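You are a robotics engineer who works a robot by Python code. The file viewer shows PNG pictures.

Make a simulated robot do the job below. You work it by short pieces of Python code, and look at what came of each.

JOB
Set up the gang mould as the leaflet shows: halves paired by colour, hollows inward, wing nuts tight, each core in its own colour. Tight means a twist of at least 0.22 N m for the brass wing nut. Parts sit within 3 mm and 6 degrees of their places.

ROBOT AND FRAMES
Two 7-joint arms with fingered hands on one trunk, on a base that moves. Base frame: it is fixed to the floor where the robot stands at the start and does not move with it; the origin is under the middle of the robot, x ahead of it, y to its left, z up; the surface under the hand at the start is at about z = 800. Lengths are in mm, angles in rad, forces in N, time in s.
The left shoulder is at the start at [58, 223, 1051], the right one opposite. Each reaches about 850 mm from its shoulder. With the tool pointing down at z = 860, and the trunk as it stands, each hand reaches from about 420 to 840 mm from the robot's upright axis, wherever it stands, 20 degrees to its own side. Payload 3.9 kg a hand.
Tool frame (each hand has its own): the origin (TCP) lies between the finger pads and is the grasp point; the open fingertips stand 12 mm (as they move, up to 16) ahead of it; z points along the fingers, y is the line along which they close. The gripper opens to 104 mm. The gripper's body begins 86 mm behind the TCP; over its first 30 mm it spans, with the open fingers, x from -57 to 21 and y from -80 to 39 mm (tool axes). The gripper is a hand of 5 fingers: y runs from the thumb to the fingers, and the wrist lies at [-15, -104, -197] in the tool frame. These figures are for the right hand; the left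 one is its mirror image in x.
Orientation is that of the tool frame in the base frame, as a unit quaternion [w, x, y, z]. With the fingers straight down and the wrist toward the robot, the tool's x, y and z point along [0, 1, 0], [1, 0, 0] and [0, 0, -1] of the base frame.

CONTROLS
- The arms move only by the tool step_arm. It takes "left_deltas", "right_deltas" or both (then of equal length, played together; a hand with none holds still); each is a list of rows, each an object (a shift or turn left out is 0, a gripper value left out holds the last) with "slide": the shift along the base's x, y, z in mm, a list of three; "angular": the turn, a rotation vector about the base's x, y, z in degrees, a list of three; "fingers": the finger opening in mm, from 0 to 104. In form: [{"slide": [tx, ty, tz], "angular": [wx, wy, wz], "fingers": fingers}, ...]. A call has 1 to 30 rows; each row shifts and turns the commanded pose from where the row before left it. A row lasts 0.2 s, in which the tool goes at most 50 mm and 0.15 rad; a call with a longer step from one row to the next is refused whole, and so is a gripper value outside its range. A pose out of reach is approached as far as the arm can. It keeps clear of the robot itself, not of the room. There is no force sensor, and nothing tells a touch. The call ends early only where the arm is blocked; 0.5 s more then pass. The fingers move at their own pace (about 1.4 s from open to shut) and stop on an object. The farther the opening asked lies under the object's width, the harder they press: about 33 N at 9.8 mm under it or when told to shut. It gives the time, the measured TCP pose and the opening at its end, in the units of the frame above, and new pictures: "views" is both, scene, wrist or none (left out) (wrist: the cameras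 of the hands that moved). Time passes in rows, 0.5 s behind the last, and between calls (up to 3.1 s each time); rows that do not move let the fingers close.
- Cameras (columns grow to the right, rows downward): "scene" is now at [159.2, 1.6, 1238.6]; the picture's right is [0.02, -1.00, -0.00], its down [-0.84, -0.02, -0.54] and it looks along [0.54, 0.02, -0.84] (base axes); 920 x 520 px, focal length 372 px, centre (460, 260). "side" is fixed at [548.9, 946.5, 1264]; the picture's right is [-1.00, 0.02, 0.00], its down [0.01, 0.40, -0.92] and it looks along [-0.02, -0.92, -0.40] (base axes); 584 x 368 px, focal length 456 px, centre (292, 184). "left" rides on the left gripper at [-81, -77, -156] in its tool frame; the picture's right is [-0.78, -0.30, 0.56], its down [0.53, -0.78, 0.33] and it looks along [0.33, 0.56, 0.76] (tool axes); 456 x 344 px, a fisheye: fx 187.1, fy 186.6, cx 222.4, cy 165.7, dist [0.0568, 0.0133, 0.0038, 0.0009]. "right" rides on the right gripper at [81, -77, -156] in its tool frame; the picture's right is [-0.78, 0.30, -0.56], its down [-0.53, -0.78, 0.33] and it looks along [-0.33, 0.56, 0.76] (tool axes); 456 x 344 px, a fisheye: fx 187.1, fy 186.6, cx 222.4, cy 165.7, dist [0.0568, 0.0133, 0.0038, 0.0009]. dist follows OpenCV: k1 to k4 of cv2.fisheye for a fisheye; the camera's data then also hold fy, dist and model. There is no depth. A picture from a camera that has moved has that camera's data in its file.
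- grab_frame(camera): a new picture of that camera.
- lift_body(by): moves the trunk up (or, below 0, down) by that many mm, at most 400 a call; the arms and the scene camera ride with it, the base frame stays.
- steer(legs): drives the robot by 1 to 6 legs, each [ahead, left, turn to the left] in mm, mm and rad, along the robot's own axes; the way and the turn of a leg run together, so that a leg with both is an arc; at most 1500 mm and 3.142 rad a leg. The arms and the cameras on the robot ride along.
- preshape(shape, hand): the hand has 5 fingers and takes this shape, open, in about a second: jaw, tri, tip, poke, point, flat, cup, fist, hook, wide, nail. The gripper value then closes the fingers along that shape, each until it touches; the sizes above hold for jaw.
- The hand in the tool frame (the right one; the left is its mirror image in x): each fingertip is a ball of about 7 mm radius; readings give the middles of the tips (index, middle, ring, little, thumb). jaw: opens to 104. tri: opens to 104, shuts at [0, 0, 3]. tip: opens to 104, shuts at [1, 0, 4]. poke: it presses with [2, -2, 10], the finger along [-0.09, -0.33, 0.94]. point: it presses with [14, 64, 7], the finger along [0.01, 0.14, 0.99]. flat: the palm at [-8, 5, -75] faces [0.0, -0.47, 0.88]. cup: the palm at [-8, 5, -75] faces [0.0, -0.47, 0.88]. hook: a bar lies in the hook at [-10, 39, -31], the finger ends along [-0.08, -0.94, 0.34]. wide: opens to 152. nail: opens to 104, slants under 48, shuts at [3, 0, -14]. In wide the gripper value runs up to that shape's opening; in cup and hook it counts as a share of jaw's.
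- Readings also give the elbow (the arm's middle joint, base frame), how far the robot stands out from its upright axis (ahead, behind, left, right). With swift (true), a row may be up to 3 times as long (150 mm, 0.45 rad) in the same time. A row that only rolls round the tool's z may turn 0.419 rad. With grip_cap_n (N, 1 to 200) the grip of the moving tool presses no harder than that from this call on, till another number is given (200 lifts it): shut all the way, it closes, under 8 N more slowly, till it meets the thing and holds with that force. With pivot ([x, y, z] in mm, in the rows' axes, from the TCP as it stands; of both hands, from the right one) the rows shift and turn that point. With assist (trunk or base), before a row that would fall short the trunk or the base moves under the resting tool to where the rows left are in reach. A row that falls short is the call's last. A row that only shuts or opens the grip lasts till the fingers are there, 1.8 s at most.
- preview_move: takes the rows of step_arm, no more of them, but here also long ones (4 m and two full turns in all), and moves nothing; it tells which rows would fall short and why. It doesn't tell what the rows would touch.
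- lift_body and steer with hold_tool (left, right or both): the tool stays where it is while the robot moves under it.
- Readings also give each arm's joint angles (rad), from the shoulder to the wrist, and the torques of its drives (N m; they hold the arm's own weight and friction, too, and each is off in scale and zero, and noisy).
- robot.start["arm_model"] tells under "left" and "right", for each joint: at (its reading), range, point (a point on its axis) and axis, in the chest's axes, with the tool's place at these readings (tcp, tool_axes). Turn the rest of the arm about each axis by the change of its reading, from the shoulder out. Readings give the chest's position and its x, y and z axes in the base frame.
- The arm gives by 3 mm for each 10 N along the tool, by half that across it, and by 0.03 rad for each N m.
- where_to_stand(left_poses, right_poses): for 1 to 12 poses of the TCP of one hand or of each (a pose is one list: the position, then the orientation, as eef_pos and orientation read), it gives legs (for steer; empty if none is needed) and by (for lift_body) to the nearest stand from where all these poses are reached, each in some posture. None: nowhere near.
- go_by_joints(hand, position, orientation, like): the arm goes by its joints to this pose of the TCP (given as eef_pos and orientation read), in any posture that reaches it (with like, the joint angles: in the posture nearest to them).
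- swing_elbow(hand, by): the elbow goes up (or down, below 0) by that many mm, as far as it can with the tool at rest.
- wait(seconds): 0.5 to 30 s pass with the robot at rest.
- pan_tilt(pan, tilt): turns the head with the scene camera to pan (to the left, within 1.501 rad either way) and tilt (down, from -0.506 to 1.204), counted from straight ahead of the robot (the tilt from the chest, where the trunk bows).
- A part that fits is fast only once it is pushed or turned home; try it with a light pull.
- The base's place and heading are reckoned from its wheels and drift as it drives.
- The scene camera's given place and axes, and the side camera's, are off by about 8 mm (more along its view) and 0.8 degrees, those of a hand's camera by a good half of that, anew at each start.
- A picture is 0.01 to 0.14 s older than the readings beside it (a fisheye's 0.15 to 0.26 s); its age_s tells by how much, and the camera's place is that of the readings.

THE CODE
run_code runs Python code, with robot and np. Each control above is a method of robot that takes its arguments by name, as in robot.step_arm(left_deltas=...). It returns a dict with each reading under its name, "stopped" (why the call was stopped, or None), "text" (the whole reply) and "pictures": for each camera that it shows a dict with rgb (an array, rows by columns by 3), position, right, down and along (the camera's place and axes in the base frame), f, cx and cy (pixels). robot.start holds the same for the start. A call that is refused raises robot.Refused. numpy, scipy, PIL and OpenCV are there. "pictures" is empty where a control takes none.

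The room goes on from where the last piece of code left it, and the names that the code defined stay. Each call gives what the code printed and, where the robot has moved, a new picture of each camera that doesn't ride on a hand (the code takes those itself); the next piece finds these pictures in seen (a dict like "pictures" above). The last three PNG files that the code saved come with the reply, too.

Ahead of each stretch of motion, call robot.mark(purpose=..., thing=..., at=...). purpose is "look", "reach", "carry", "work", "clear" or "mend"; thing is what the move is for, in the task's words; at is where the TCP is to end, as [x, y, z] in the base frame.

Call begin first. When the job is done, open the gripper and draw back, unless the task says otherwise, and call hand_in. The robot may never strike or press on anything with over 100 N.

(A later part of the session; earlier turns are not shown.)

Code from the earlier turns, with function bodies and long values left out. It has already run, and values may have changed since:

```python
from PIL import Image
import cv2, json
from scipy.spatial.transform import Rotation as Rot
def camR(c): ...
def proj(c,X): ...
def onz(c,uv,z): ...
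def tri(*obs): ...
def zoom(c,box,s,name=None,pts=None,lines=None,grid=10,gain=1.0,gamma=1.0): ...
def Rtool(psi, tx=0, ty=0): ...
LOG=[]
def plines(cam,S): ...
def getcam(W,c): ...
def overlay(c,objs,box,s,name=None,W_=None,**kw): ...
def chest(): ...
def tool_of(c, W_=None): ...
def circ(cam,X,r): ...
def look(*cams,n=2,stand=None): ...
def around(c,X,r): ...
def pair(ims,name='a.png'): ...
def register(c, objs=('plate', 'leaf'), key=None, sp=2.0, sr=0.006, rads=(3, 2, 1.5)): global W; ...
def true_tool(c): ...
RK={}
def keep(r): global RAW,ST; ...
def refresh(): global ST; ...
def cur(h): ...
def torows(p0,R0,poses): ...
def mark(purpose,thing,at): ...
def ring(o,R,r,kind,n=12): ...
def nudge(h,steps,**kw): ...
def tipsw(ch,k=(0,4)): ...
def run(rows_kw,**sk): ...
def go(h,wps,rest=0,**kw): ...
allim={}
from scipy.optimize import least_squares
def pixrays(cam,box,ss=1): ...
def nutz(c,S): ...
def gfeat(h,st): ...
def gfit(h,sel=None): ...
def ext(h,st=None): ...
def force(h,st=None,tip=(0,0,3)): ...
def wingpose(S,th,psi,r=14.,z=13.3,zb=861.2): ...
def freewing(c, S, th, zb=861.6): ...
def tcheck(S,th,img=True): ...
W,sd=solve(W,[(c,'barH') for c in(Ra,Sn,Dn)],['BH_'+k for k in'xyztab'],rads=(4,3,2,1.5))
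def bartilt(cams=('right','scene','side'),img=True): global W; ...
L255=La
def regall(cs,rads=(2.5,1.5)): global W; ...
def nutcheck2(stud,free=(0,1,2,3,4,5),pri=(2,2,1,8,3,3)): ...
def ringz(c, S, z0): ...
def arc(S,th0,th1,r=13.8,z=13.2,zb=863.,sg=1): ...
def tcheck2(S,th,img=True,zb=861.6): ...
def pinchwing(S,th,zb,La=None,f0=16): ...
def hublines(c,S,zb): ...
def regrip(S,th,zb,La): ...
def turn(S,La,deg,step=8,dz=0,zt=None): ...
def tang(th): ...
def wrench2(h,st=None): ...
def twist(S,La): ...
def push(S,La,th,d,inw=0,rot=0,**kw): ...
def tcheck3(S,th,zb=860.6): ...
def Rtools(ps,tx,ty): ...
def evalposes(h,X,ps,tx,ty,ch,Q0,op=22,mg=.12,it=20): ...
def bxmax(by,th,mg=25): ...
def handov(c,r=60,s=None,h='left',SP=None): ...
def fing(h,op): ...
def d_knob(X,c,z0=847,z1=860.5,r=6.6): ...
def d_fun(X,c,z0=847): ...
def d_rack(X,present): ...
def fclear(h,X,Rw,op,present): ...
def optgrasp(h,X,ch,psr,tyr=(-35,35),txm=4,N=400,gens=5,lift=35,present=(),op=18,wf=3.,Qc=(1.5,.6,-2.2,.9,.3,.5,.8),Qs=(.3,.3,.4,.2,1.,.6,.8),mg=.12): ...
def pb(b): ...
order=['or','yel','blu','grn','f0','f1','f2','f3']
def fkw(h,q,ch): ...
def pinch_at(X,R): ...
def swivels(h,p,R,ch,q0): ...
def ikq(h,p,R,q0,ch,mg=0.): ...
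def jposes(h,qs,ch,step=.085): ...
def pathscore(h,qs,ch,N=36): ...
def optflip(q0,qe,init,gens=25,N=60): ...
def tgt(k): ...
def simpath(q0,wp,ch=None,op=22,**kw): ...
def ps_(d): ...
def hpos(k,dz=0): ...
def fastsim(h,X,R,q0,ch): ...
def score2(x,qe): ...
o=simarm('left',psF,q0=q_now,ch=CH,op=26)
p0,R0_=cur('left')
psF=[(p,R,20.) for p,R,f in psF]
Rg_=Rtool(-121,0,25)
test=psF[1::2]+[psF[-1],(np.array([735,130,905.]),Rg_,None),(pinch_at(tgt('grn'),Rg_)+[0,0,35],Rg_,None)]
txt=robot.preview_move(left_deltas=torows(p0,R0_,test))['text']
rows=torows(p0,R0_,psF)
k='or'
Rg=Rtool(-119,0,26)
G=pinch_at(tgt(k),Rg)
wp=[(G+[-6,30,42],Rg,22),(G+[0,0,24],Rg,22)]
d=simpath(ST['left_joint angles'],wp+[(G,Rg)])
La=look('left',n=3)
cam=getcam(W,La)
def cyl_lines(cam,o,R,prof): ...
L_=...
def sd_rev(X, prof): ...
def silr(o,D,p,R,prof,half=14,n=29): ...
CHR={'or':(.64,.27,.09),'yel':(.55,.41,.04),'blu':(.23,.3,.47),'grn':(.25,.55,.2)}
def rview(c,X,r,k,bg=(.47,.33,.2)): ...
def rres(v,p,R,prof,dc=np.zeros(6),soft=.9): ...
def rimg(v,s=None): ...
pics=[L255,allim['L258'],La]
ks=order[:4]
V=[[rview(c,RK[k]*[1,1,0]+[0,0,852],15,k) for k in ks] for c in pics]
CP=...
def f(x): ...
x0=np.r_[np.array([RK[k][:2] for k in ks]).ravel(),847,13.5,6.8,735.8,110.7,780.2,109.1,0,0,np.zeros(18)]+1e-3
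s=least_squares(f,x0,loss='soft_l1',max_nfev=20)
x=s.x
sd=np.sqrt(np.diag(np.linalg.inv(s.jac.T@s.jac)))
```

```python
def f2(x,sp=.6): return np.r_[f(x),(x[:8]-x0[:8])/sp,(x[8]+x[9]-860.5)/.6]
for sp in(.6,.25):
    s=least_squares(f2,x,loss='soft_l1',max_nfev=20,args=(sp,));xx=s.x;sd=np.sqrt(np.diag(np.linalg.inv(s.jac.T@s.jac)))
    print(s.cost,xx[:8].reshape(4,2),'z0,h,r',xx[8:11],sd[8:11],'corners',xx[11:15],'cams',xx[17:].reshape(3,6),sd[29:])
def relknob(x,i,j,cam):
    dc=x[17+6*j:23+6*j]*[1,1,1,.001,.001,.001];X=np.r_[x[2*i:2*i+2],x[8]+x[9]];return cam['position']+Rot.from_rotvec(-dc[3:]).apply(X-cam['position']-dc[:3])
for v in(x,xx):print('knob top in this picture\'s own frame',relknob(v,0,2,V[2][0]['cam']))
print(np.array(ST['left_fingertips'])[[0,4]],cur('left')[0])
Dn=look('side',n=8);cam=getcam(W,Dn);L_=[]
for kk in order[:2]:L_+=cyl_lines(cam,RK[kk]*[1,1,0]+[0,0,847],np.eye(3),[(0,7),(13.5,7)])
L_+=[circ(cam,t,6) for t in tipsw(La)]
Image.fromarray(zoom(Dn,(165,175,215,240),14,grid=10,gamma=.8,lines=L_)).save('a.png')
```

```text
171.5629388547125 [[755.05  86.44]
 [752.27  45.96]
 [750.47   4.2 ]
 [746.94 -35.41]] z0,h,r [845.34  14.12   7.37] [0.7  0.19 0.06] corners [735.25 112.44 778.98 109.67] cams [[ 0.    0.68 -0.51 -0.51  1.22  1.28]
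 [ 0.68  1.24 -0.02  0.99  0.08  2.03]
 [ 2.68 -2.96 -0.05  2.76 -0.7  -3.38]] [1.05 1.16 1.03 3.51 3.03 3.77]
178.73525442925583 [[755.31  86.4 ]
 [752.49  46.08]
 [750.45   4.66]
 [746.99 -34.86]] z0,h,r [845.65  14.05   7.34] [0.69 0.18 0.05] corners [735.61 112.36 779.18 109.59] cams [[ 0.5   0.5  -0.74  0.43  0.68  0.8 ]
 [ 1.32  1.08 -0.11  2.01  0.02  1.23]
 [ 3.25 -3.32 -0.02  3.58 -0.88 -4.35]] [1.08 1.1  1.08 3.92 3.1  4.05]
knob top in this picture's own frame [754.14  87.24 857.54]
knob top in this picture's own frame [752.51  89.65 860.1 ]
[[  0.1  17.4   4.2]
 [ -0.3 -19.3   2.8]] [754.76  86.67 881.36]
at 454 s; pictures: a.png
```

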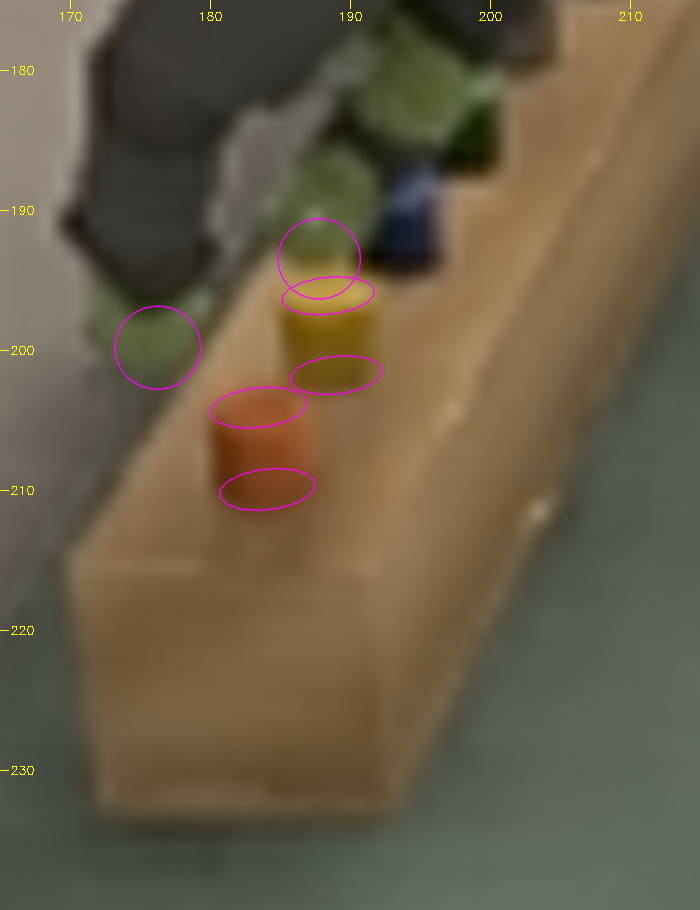

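```python
KP=[(0,14.05,7.35,7.35)]
for i,kk in enumerate(order[:4]):RK[kk]=np.r_[xx[2*i:2*i+2],859.8]
def fitknob(cs,k,X0,pri=(3,3,1.2),img=True,name='a.png',bg=(.47,.33,.2)):
    # X0: centre of the knob's base; poses of the pictures taken as they are
    V=[rview(c,X0+[0,0,7],16,k,bg) for c in cs];n=len(V)
    def f(x): return np.concatenate([rres(v,X0+x[:3],np.eye(3),KP,np.r_[x[3+3*j:6+3*j]*.35,0,0,0])/.5 for j,v in enumerate(V)]+[x[:3]/pri,x[3:]])
    s=least_squares(f,np.zeros(3+3*n)+1e-3,loss='soft_l1',max_nfev=25);f(s.x);sd=np.sqrt(np.diag(np.linalg.inv(s.jac.T@s.jac)))[:3]
    print(k,'base',X0+s.x[:3],'sd',sd)
    if img:pair([rimg(v,400/(v['box'][2]-v['box'][0])) for v in V],name)
    return X0+s.x[:3]
LH=La;K0=fitknob([LH],k,np.array([753.2,88.4,845.2]),img=False)
G=pinch_at(K0+[0,0,8.5],Rg);mark('reach','orange core',G)
go('left',[(G,Rg,20)],base=true_tool(LH),f0=22,v=10,acc=6,vend=2,rest=2)
La=look('left',n=3);K1=fitknob([LH,La],k,K0,pri=(3,3,2));p,R=true_tool(La);print('knob axis at pinch height, in tool',R.T@(K1+[0,0,8.5]-p),np.array(ST['left_fingertips'])[[0,4]])
cam=getcam(W,La);Dn=look('side',n=6);cd=getcam(W,Dn)
pair([zoom(La,around(La,p,32),9,grid=10,gamma=.8,lines=[circ(cam,t,6) for t in tipsw(La)]+cyl_lines(cam,K1,np.eye(3),[(0,7),(14,7)])),zoom(Dn,around(Dn,p,18),16,grid=0,gamma=.7,lines=[circ(cd,t,6) for t in tipsw(La)]+cyl_lines(cd,K1,np.eye(3),[(0,7),(14,7)]))],'b.png')
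```

```text
or base [751.79  90.81 846.69] sd [0.98 1.42 1.44]
left at [750.57  91.72 859.27] err [-0.27  0.38  1.84] w 16.7 q [1.197, 1.367, -2.157, 0.827, 0.096, 0.993, 0.436] elb [499.8, 230.0, 1228.7] t 455.4
or base [749.48  93.98 849.89] sd [0.83 1.18 1.1 ]
knob axis at pinch height, in tool [-2.23 -1.44 -0.09] [[  0.1  17.4   4.2]
 [  0.3 -17.4   3.9]]
at 455 s; pictures: scene, side, a.png, b.png
```

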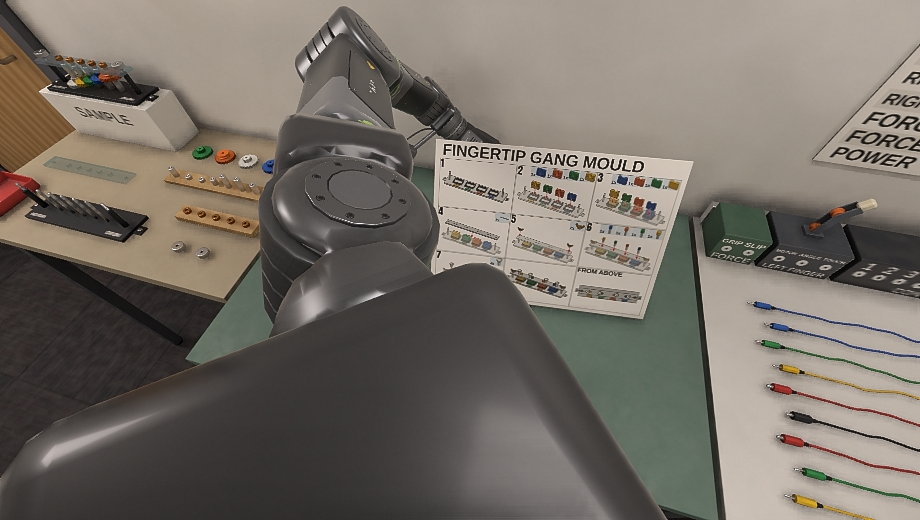

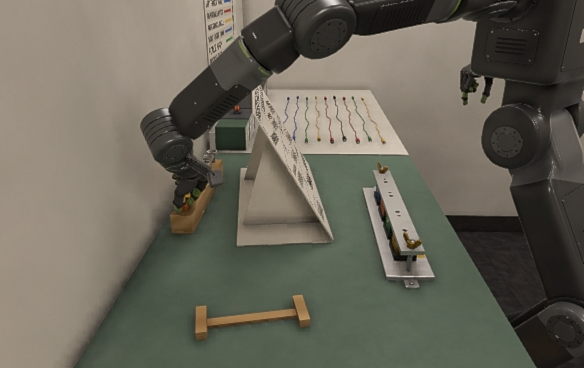

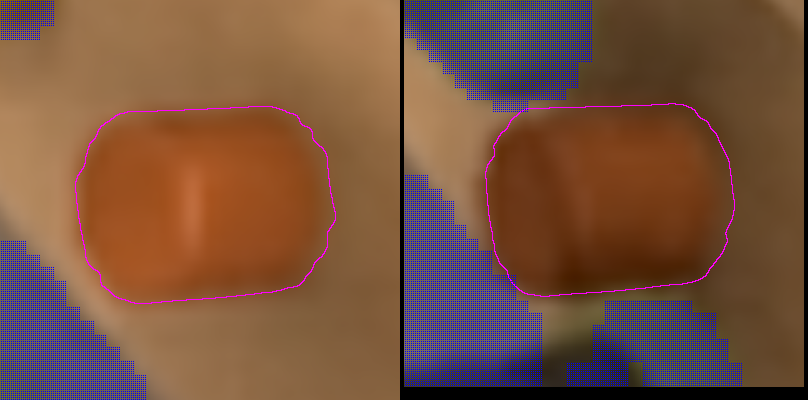

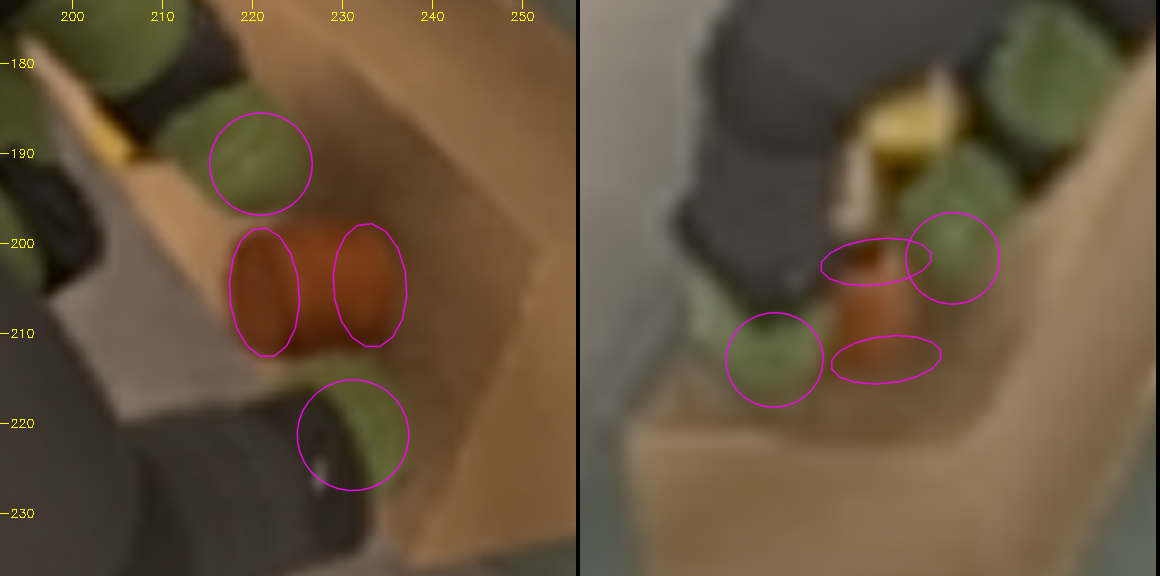

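```python
nudge('left',[[0,-.2,-2.]])
keep(robot.step_arm(left_deltas=[{'fingers':0},{'slide':[0,0,0.]}],grip_cap_n=10))
Lg=look('left',n=3);print(ST['left_width'],np.array(ST['left_fingertips'])[[0,4]],true_tool(Lg)[0],force('left'))
mark('carry','orange core',pinch_at(hpos(k),Rtool(-180,0,26)))
nudge('left',[[0,0,3],[0,0,6],[0,0,8],[0,0,9],[0,0,9],[0,0,7],[0,0,3],[0,0,0]])
La=look('left',n=3);Dn=look('side',n=6);p,R=true_tool(La);print(p,ST['left_width'],force('left'))
bx=(195,175,275,235)
pair([zoom(Lg,bx,9,grid=10,gamma=.7),zoom(La,bx,9,grid=10,gamma=.7)],'a.png');pair([zoom(Dn,around(Dn,p+[0,0,-15],22),16,grid=10,gamma=.7)],'b.png')
```

```text
9.9 [[ -1.3   9.8   3.5]
 [ -1.2 -12.    1.8]] [749.06  91.13 857.  ] [0.39 0.93 0.69]
[749.5   91.47 901.12] 0.2 [ 0.17  0.73 -0.13]
at 460 s; pictures: scene, side, a.png, b.png
```

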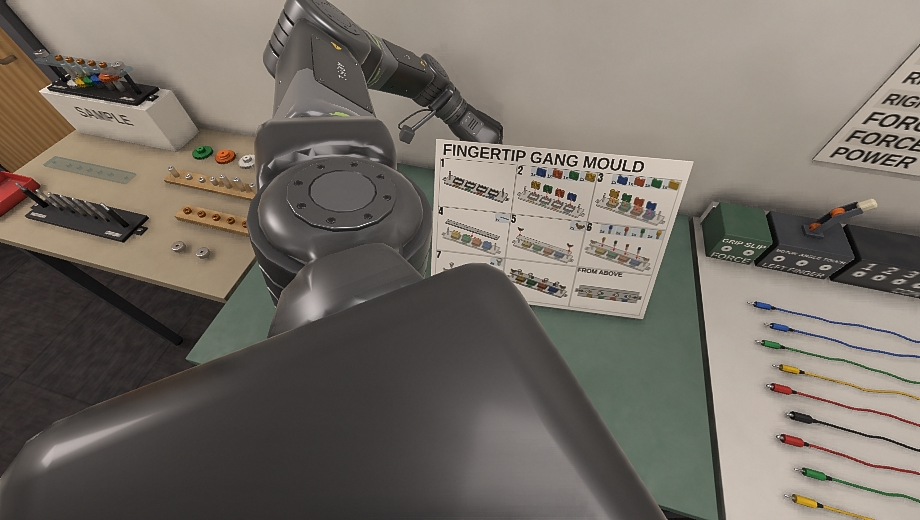

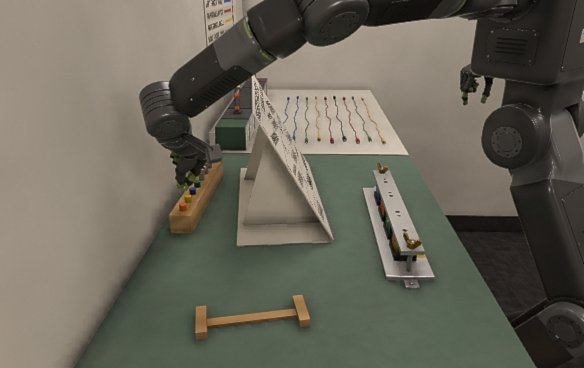

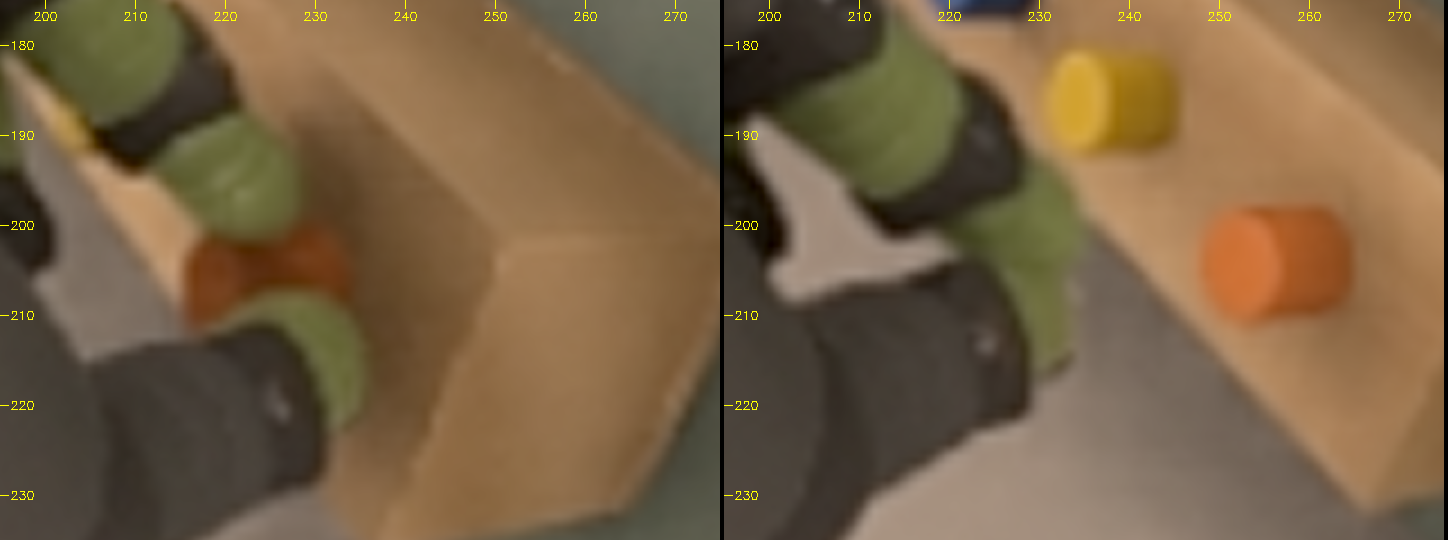

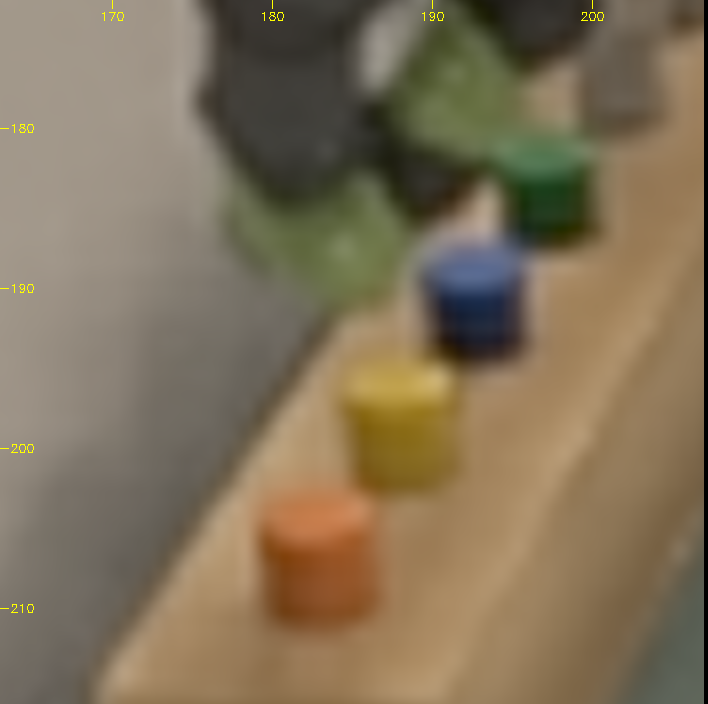

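```python
LU=La;allim[Lg['id']]=Lg;allim[LU['id']]=LU
pair([zoom(LH,(240,170,320,250),7,grid=10,gamma=.7),zoom(LU,(245,170,325,250),7,grid=10,gamma=.7)],'a.png')
Image.fromarray(zoom(Dn,(165,195,215,240),20,grid=5,gamma=.7)).save('b.png')
pair([zoom(Lg,(220,170,300,250),7,grid=10,gamma=.7),zoom(L255,(222,125,302,205),7,grid=10,gamma=.7)],'c.png')
```

```text
at 460 s; pictures: a.png, b.png, c.png
```

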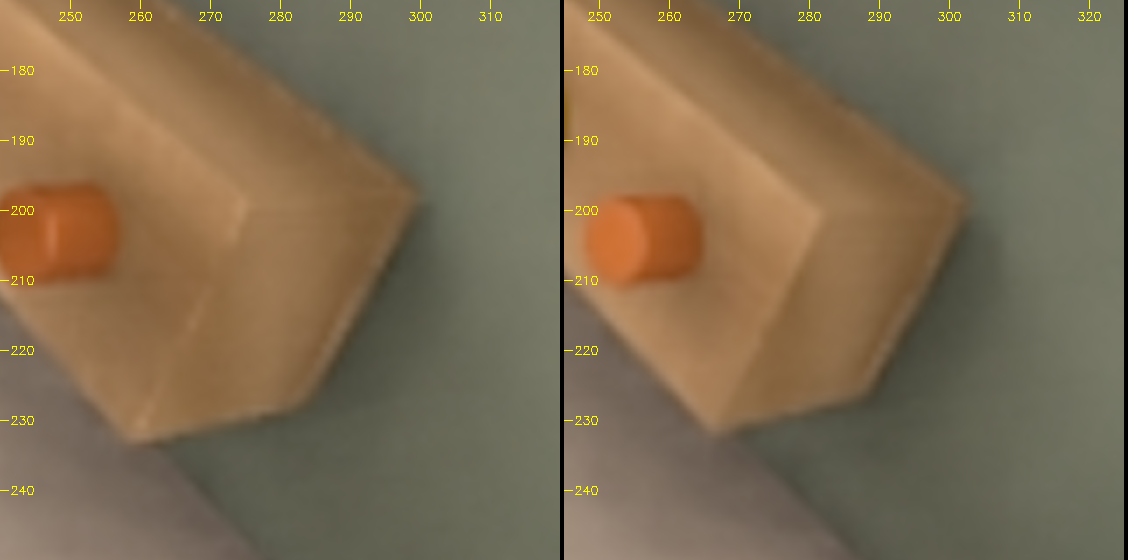

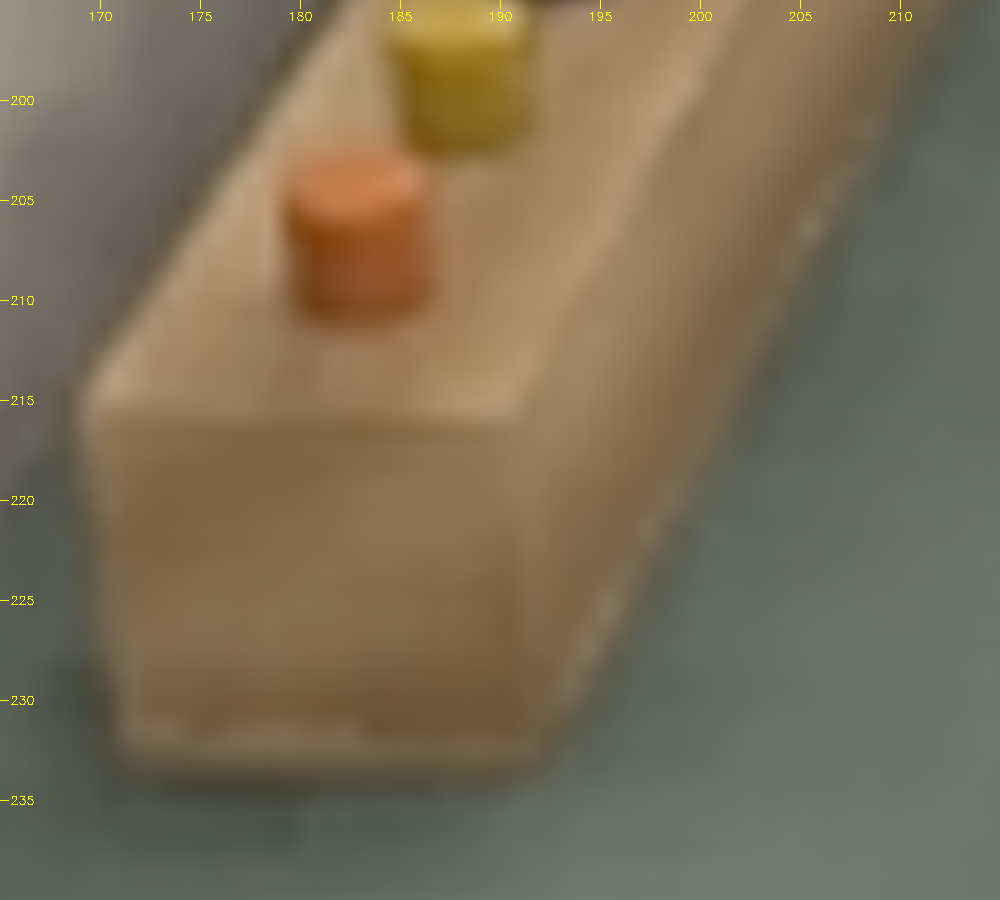

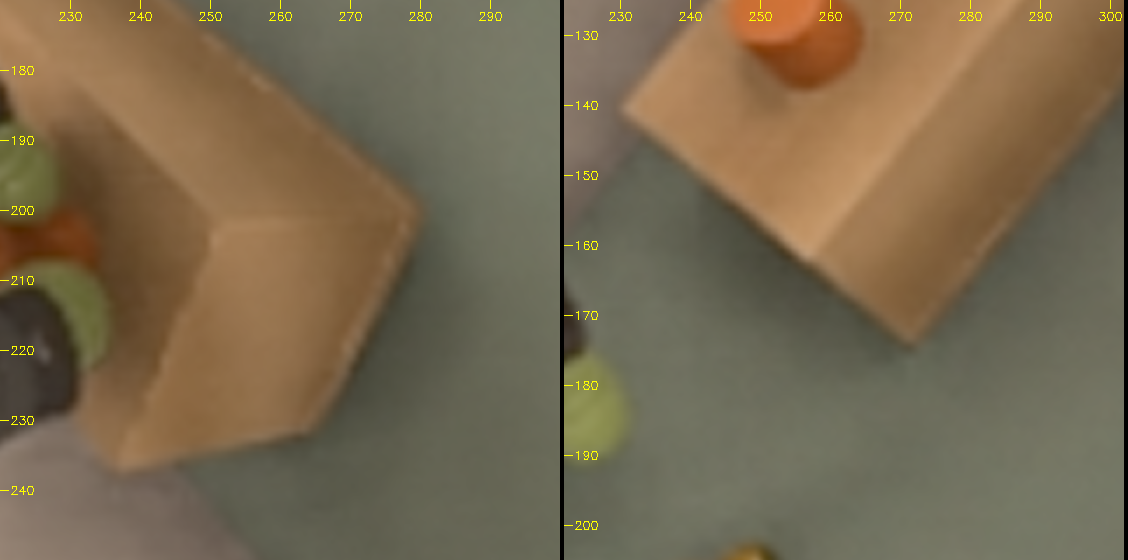

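```python
import inspect
LV,DV=look('left','side',n=6)
a=zoom(LV,(0,0,456,344),2.2,'a.png',grid=20)
b=zoom(LV,(225,90,325,250),6,'b.png')
c=zoom(DV,(140,170,230,250),10,'c.png')
print(cur('left')); print(getcam(W,LV)['position'])
```

```text
(array([749.48,  91.46, 901.03]), array([[ 0.78, -0.49,  0.38],
       [-0.44, -0.87, -0.21],
       [ 0.43, -0.  , -0.9 ]]))
[ 662.66  221.65 1003.36]
at 463 s; pictures: a.png, b.png, c.png
```

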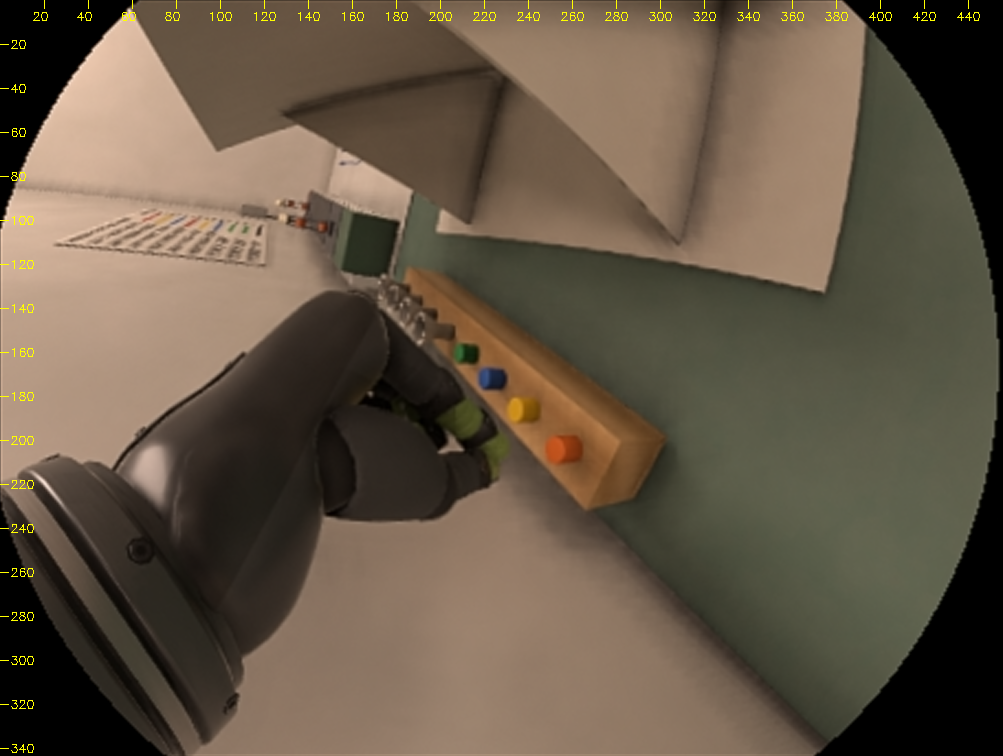

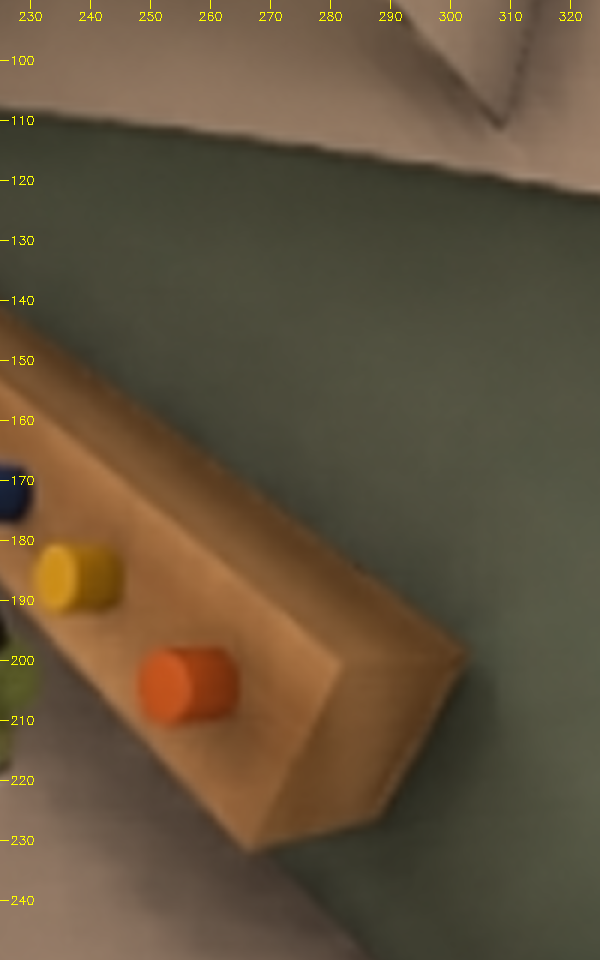

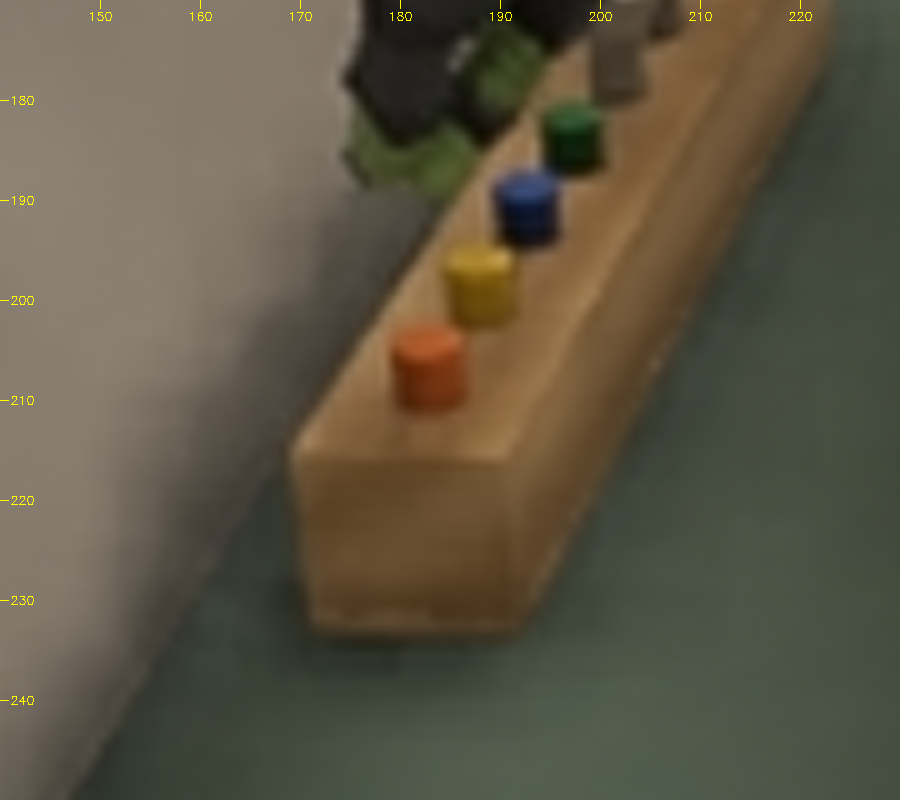

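```python
print('zt',W['zt'])
picks={'LH':(LH,[(275.2,198.5),(258.5,233.5),(300,197),(283,228)]),'LV':(LV,[(282.2,200.7),(266.3,232.2),(303.3,198.7),(287.8,226.6)]),'Lg':(Lg,[(251,202),(237,237),(280.5,200),(264.5,231.7)]),'DV':(DV,[(190.8,216),(169,215.5),(192.2,233.5),(171,233.3)])}
for n,(c,P) in picks.items():
    cam=getcam(W,c);out=[]
    for t,b in((0,2),(1,3)):
        B=onz(cam,P[b],803.)
        zs=np.arange(820,870,.1);U=proj(cam,np.c_[np.tile(B[:2],(len(zs),1)),zs]);e=np.linalg.norm(U-P[t],axis=1);out.append((B[:2].round(1),zs[e.argmin()].round(1),e.min().round(1)))
    print(n,cam['position'],out,'width',np.linalg.norm(out[0][0]-out[1][0]).round(1))
for j in range(4):
    print(j,tri(*[(getcam(W,c),np.array(P[j])) for n,(c,P) in picks.items() if n!='DV']))
for z in (855,857,859,861): print(z,onz(getcam(W,LV),(252.5,204.4),z),onz(getcam(W,DV),(182.8,204.6),z))
```

```text
zt 803.71629284176
LH [667.96 217.41 983.01] [(array([733.2, 114.7]), np.float64(845.2), np.float64(0.4)), (array([778.3, 111.1]), np.float64(844.0), np.float64(0.0))] width 45.2
LV [ 662.66  221.65 1003.36] [(array([735.1, 114.4]), np.float64(844.3), np.float64(0.3)), (array([779.3, 110.5]), np.float64(844.0), np.float64(0.3))] width 44.4
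Lg [661.88 221.15 959.25] [(array([733.8, 113.4]), np.float64(844.9), np.float64(0.6)), (array([778.4, 110. ]), np.float64(842.9), np.float64(0.6))] width 44.7
DV [ 548.81  942.77 1271.11] [(array([738.6, 107.4]), np.float64(843.7), np.float64(0.3)), (array([782.9, 105.5]), np.float64(844.5), np.float64(0.1))] width 44.3
0 (array([732.23, 116.14, 847.63]), [array([-0.3,  0.4]), array([ 0.2, -1.1]), array([0.1, 0.9])])
1 (array([782.02, 107.25, 839.52]), [array([-0.3, -0.1]), array([ 0. , -0.8]), array([0.2, 1. ])])
2 (array([732.45, 116.57, 807.03]), [array([-0.6,  0.4]), array([ 0.4, -0.9]), array([0.1, 0.6])])
3 (array([778.6 , 110.58, 803.08]), [array([-0.4, -0. ]), array([ 0.2, -0.4]), array([0.2, 0.5])])
855 [755.97  84.93 855.  ] [759.22  76.63 855.  ]
857 [754.71  86.77 857.  ] [758.21  80.79 857.  ]
859 [753.45  88.61 859.  ] [757.2   84.95 859.  ]
861 [752.2   90.46 861.  ] [756.19  89.12 861.  ]
at 463 s; pictures: none, as the robot has not moved
```

```python
a=zoom(LV,(165,115,250,200),11,'a.png',gamma=.8)
b=zoom(DV,(175,135,245,215),12,'b.png',gamma=.8)
print(ST['left_fingertips'],ST['left_width'])
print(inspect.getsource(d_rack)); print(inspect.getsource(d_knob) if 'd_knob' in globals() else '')
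```

```text
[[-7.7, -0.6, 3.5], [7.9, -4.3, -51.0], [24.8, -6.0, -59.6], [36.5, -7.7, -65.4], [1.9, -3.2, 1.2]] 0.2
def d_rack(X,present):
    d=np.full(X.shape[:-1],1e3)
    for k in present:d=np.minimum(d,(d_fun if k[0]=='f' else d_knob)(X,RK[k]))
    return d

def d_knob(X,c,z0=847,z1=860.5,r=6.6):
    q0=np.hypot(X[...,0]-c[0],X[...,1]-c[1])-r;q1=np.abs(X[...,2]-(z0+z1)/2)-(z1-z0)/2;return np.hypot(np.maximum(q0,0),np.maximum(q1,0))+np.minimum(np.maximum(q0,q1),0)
at 463 s; pictures: a.png, b.png
```

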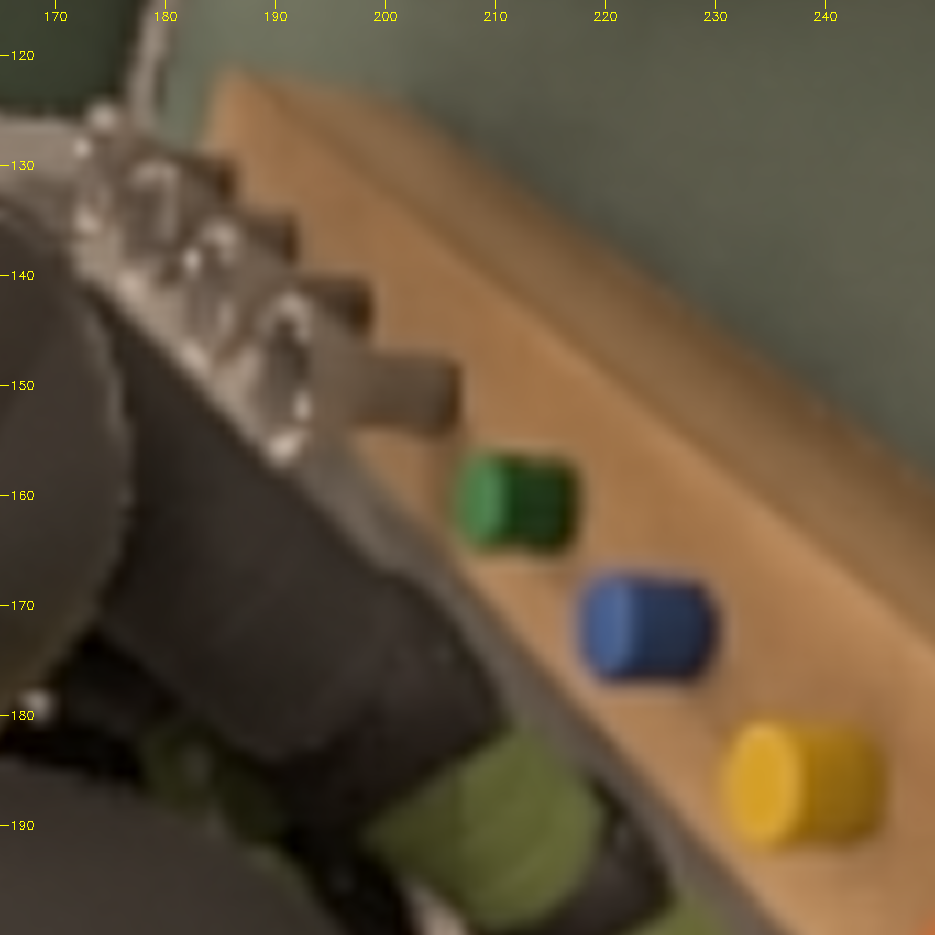

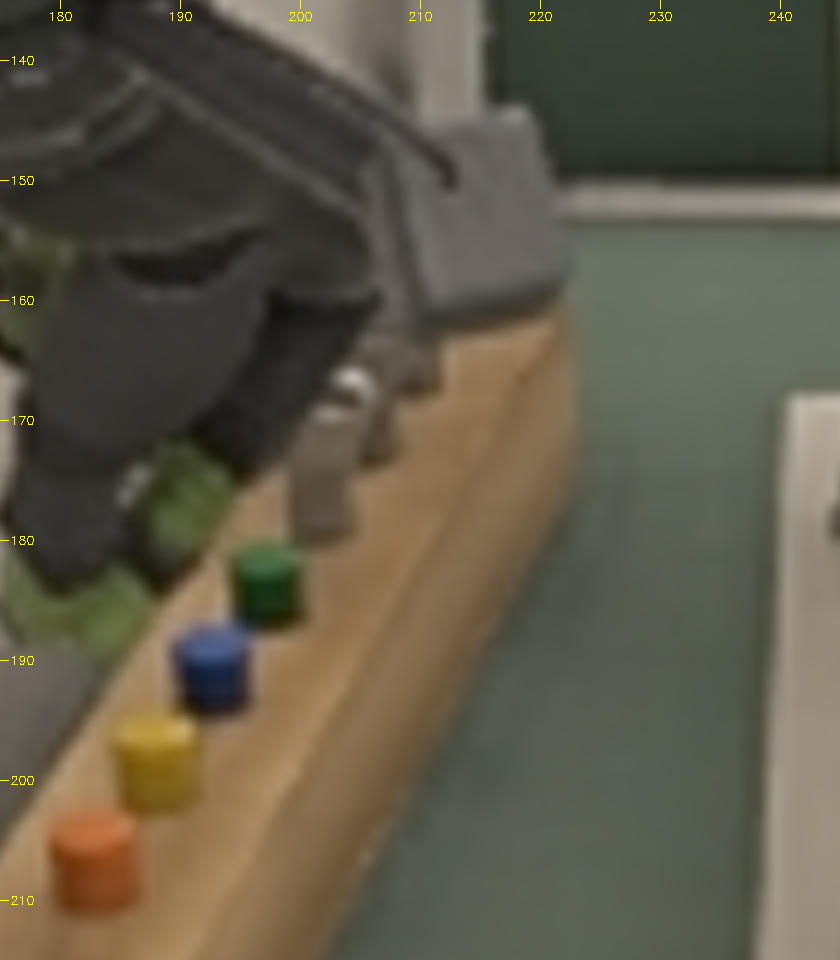

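```python
cam=getcam(W,LV)
tops={'or':(252.5,204.4),'yel':(234.4,186.3),'blu':(220.2,172.0),'grn':(208.7,160.5)}
for z in (857,858):
    P=np.array([onz(cam,u,z) for u in tops.values()]);print(z,P,np.linalg.norm(np.diff(P,axis=0),axis=1))
for u in((190.3,149.3),(184.0,142.5)):print([onz(cam,u,z).round(1) for z in(872,874,876,878)])
for u in((204.8,150.9),(196.8,143.5),(190.3,137.3),(184.8,132)):print(onz(cam,u,844.2))
cs=getcam(W,DV)
for u in((182.8,204.6),(188,196.3),(192.7,188.8),(197.2,182)):print(onz(cs,u,857))
```

```text
857 [[754.71  86.77 857.  ]
 [751.81  45.85 857.  ]
 [748.88   5.19 857.  ]
 [746.08 -36.17 857.  ]] [41.02 40.77 41.45]
858 [[754.08  87.69 858.  ]
 [751.2   47.05 858.  ]
 [748.29   6.67 858.  ]
 [745.51 -34.4  858.  ]] [40.74 40.49 41.16]
[array([743.8, -85.9, 872. ]), array([742.5, -81.2, 874. ]), array([741.3, -76.5, 876. ]), array([740.1, -71.8, 878. ])]
[array([ 741.4, -124.7,  872. ]), array([ 740.2, -119.4,  874. ]), array([ 739. , -114.1,  876. ]), array([ 737.8, -108.9,  878. ])]
[742.62 -81.84 844.2 ]
[ 739.97 -124.11  844.2 ]
[ 736.99 -165.72  844.2 ]
[ 733.88 -207.66  844.2 ]
[758.21  80.79 857.  ]
[755.13  39.57 857.  ]
[752.13  -0.62 857.  ]
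[748.65 -39.73 857.  ]
at 463 s; pictures: none, as the robot has not moved
```

```python
u_=np.array([-.0705,-.9975]);o_=np.array([754.75,86.8])
for i,k in enumerate(order): RK[k]=np.r_[o_+u_*(41.0*i+(1.5 if i>3 else 0)),857.2 if i<4 else 875]
ZR=844.2
def d_knob(X,c,z0=ZR,z1=857.5,r=6.8):
    q0=np.hypot(X[...,0]-c[0],X[...,1]-c[1])-r;q1=np.abs(X[...,2]-(z0+z1)/2)-(z1-z0)/2;return np.hypot(np.maximum(q0,0),np.maximum(q1,0))+np.minimum(np.maximum(q0,q1),0)
def d_fun(X,c,z0=ZR): return np.min([d_knob(X,c,z0,z0+17,6.3),d_knob(X,c,z0+17,z0+22,8.5),d_knob(X,c,z0+22,z0+26,10.5),d_knob(X,c,z0+26,z0+31,12.3)],0)
def tgt(k): return RK[k]*[1,1,0]+[0,0,ZR+(7.5 if k[0]!='f' else 26)]
print({k:RK[k].round(1) for k in order})
for c in (LH,Lg,LU): print(c['st']['left_width'],c['st']['left_fingertips'][0],c['st']['left_fingertips'][4],tool_of(c)[0])
seenw={}
for s in LOG[-120:]:
    if 'left_fingertips' in s: seenw[round(s['left_width'])]=(s['left_fingertips'][0],s['left_fingertips'][4])
for k in sorted(seenw):print(k,seenw[k])
Rg=Rtool(-119,0,26);Pg=pinch_at(tgt('or'),Rg)
print(Pg,ps_(simpath(np.array(ST['left_joint angles']),[(Pg+[0,0,22],Rg),(Pg,Rg)])),fclear('left',tgt('or'),Rg[None],20,order[1:]))
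cam=getcam(W,Lg);p,R=tool_of(Lg);T=np.array(Lg['st']['left_fingertips'])[[0,4]]@R.T+p
L=cyl_lines(cam,RK['or']*[1,1,0]+[0,0,ZR],np.eye(3),[(0,6.8),(13,6.8)])+[circ(cam,T[0],5.5),circ(cam,T[1],7)]
a=zoom(Lg,around(Lg,RK['or'],35),8,lines=L)
cam=getcam(W,LV);L=sum([cyl_lines(cam,RK[k]*[1,1,0]+[0,0,ZR],np.eye(3),[(0,6.8),(13,6.8)]) for k in order[:4]],[])
b=zoom(LV,(200,150,270,220),8,lines=L);pair([a,b])
```

```text
{'or': array([754.8,  86.8, 857.2]), 'yel': array([751.9,  45.9, 857.2]), 'blu': array([749. ,   5. , 857.2]), 'grn': array([746.1, -35.9, 857.2]), 'f0': array([743.1, -78.3, 875. ]), 'f1': array([ 740.2, -119.2,  875. ]), 'f2': array([ 737.3, -160.1,  875. ]), 'f3': array([ 734.4, -201. ,  875. ])}
21.5 [0.1, 17.4, 4.2] [-0.3, -19.3, 2.8] [754.76  86.67 881.36]
9.9 [-1.3, 9.8, 3.5] [-1.2, -12.0, 1.8] [749.06  91.13 857.  ]
0.2 [-7.7, -0.6, 3.5] [1.9, -3.2, 1.2] [749.5   91.47 901.12]
0 ([-7.7, -0.6, 3.5], [1.9, -3.2, 1.2])
1 ([-5.3, -12.6, -4.9], [-6.6, -21.9, 5.5])
2 ([-3.4, -5.4, -0.6], [-4.9, -17.7, 3.9])
3 ([-1.9, 4.3, 3.4], [-0.6, -7.9, 1.4])
5 ([-8.8, 11.4, 5.3], [-0.3, -11.6, 3.3])
6 ([-9.1, 11.4, 3.8], [0.3, -11.4, 3.1])
7 ([-9.8, 9.2, 3.6], [0.5, -12.0, 2.5])
8 ([-8.2, 10.7, 3.8], [0.2, -11.9, 3.0])
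10 ([-1.3, 9.8, 3.5], [-1.2, -12.0, 1.8])
11 ([-0.8, 12.4, 3.2], [0.0, -14.3, 3.5])
12 ([-1.5, 13.3, 3.8], [0.4, -13.3, 2.2])
13 ([-0.1, 14.7, 3.7], [0.0, -14.7, 3.6])
14 ([-1.8, 13.7, 3.9], [0.1, -14.3, 3.2])
15 ([-0.9, 13.4, 4.7], [0.2, -14.4, 2.4])
16 ([0.6, 14.5, 4.1], [0.8, -16.3, 3.1])
17 ([0.1, 17.4, 4.2], [0.3, -17.4, 3.9])
18 ([0.1, 17.4, 4.2], [0.3, -17.4, 3.9])
20 ([0.1, 17.4, 4.2], [-0.2, -18.1, 3.0])
21 ([0.6, 17.6, 4.2], [-0.2, -17.0, 3.0])
22 ([0.1, 17.4, 4.2], [-0.3, -19.3, 2.8])
24 ([-8.5, 18.8, 4.4], [0.3, -19.9, 3.6])
25 ([-8.5, 19.6, 4.1], [0.3, -21.0, 2.9])
26 ([-1.2, 19.6, 4.1], [0.8, -20.7, 3.2])
27 ([-8.7, 19.5, 4.0], [0.6, -20.5, 2.0])
28 ([-8.4, 22.5, 4.5], [0.2, -23.0, 3.1])
29 ([-7.4, 22.2, 3.7], [0.0, -22.4, 2.7])
30 ([-8.0, 24.5, 3.9], [-0.2, -25.6, 3.3])
31 ([-9.0, 21.8, 3.9], [0.0, -23.6, 2.9])
38 ([-1.4, 26.7, 4.0], [-0.1, -27.0, 3.3])
48 ([-8.1, 30.7, 4.0], [-0.1, -31.4, 2.7])
94 ([-8.5, 59.0, 3.0], [-0.4, -59.3, 0.7])
95 ([0.1, 54.6, 3.7], [-0.8, -56.4, 3.3])
99 ([-1.7, 56.8, 3.7], [0.7, -56.5, 2.2])
[753.79  87.33 853.95] n 4 err 0.0 arm 37 leaf 79 wall 28 self 195 margin 0.42(j3) q [ 1.13  1.32 -2.14  0.75  0.15  1.02  0.42] [13.86]
at 463 s; pictures: a.png
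```

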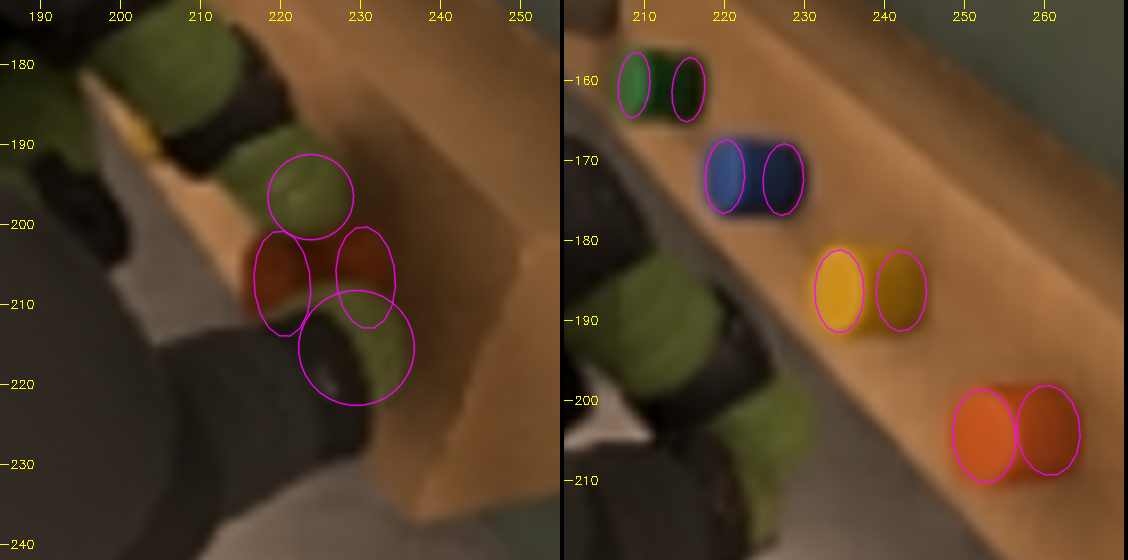

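```python
def pinch_at(X,R): return np.array(X,float)-R@[0,0,2.0]
Pg=pinch_at(tgt('or'),Rg)
mark('mend','orange core',Pg)
go('left',[(Pg+[0,0,24],Rg,21),(Pg,Rg,21)],f0=19,v=18,acc=10,vend=3,rest=2,grip_cap_n=10)
def show(c,k,r=35,s=8,base=None):
    cam=getcam(W,c);p,R=true_tool(c);T=np.array(c['st']['left_fingertips'])[[0,4]]@R.T+p-R[:,2]*1.5
    o=RK[k]*[1,1,0]+[0,0,ZR] if base is None else base
    L=cyl_lines(cam,o,np.eye(3),[(0,7),(13.3,7)] if k[0]!='f' else [(0,6),(17,6),(30.5,12)])+[circ(cam,T[0],5.5),circ(cam,T[1],7)]
    bx=around(c,o+[0,0,7],r);return [zoom(c,bx,s,gamma=.8),zoom(c,bx,s,lines=L,gamma=.8)]
L1,D1=look('left','side',n=4);pair(show(L1,'or'));zoom(D1,(160,175,215,225),14,'b.png');print(force('left'),tipsw(L1))
```

```text
left at [754.06  85.78 855.02] err [ 0.08 -1.45  1.52] w 22.2 q [1.147, 1.342, -2.115, 0.791, 0.124, 1.0, 0.428] elb [503.0, 225.9, 1224.4] t 465.2
[ 0.05  0.63 -3.05] [[747.1   70.08 851.54]
 [763.98 101.89 853.43]]
at 465 s; pictures: scene, side, a.png, b.png
```

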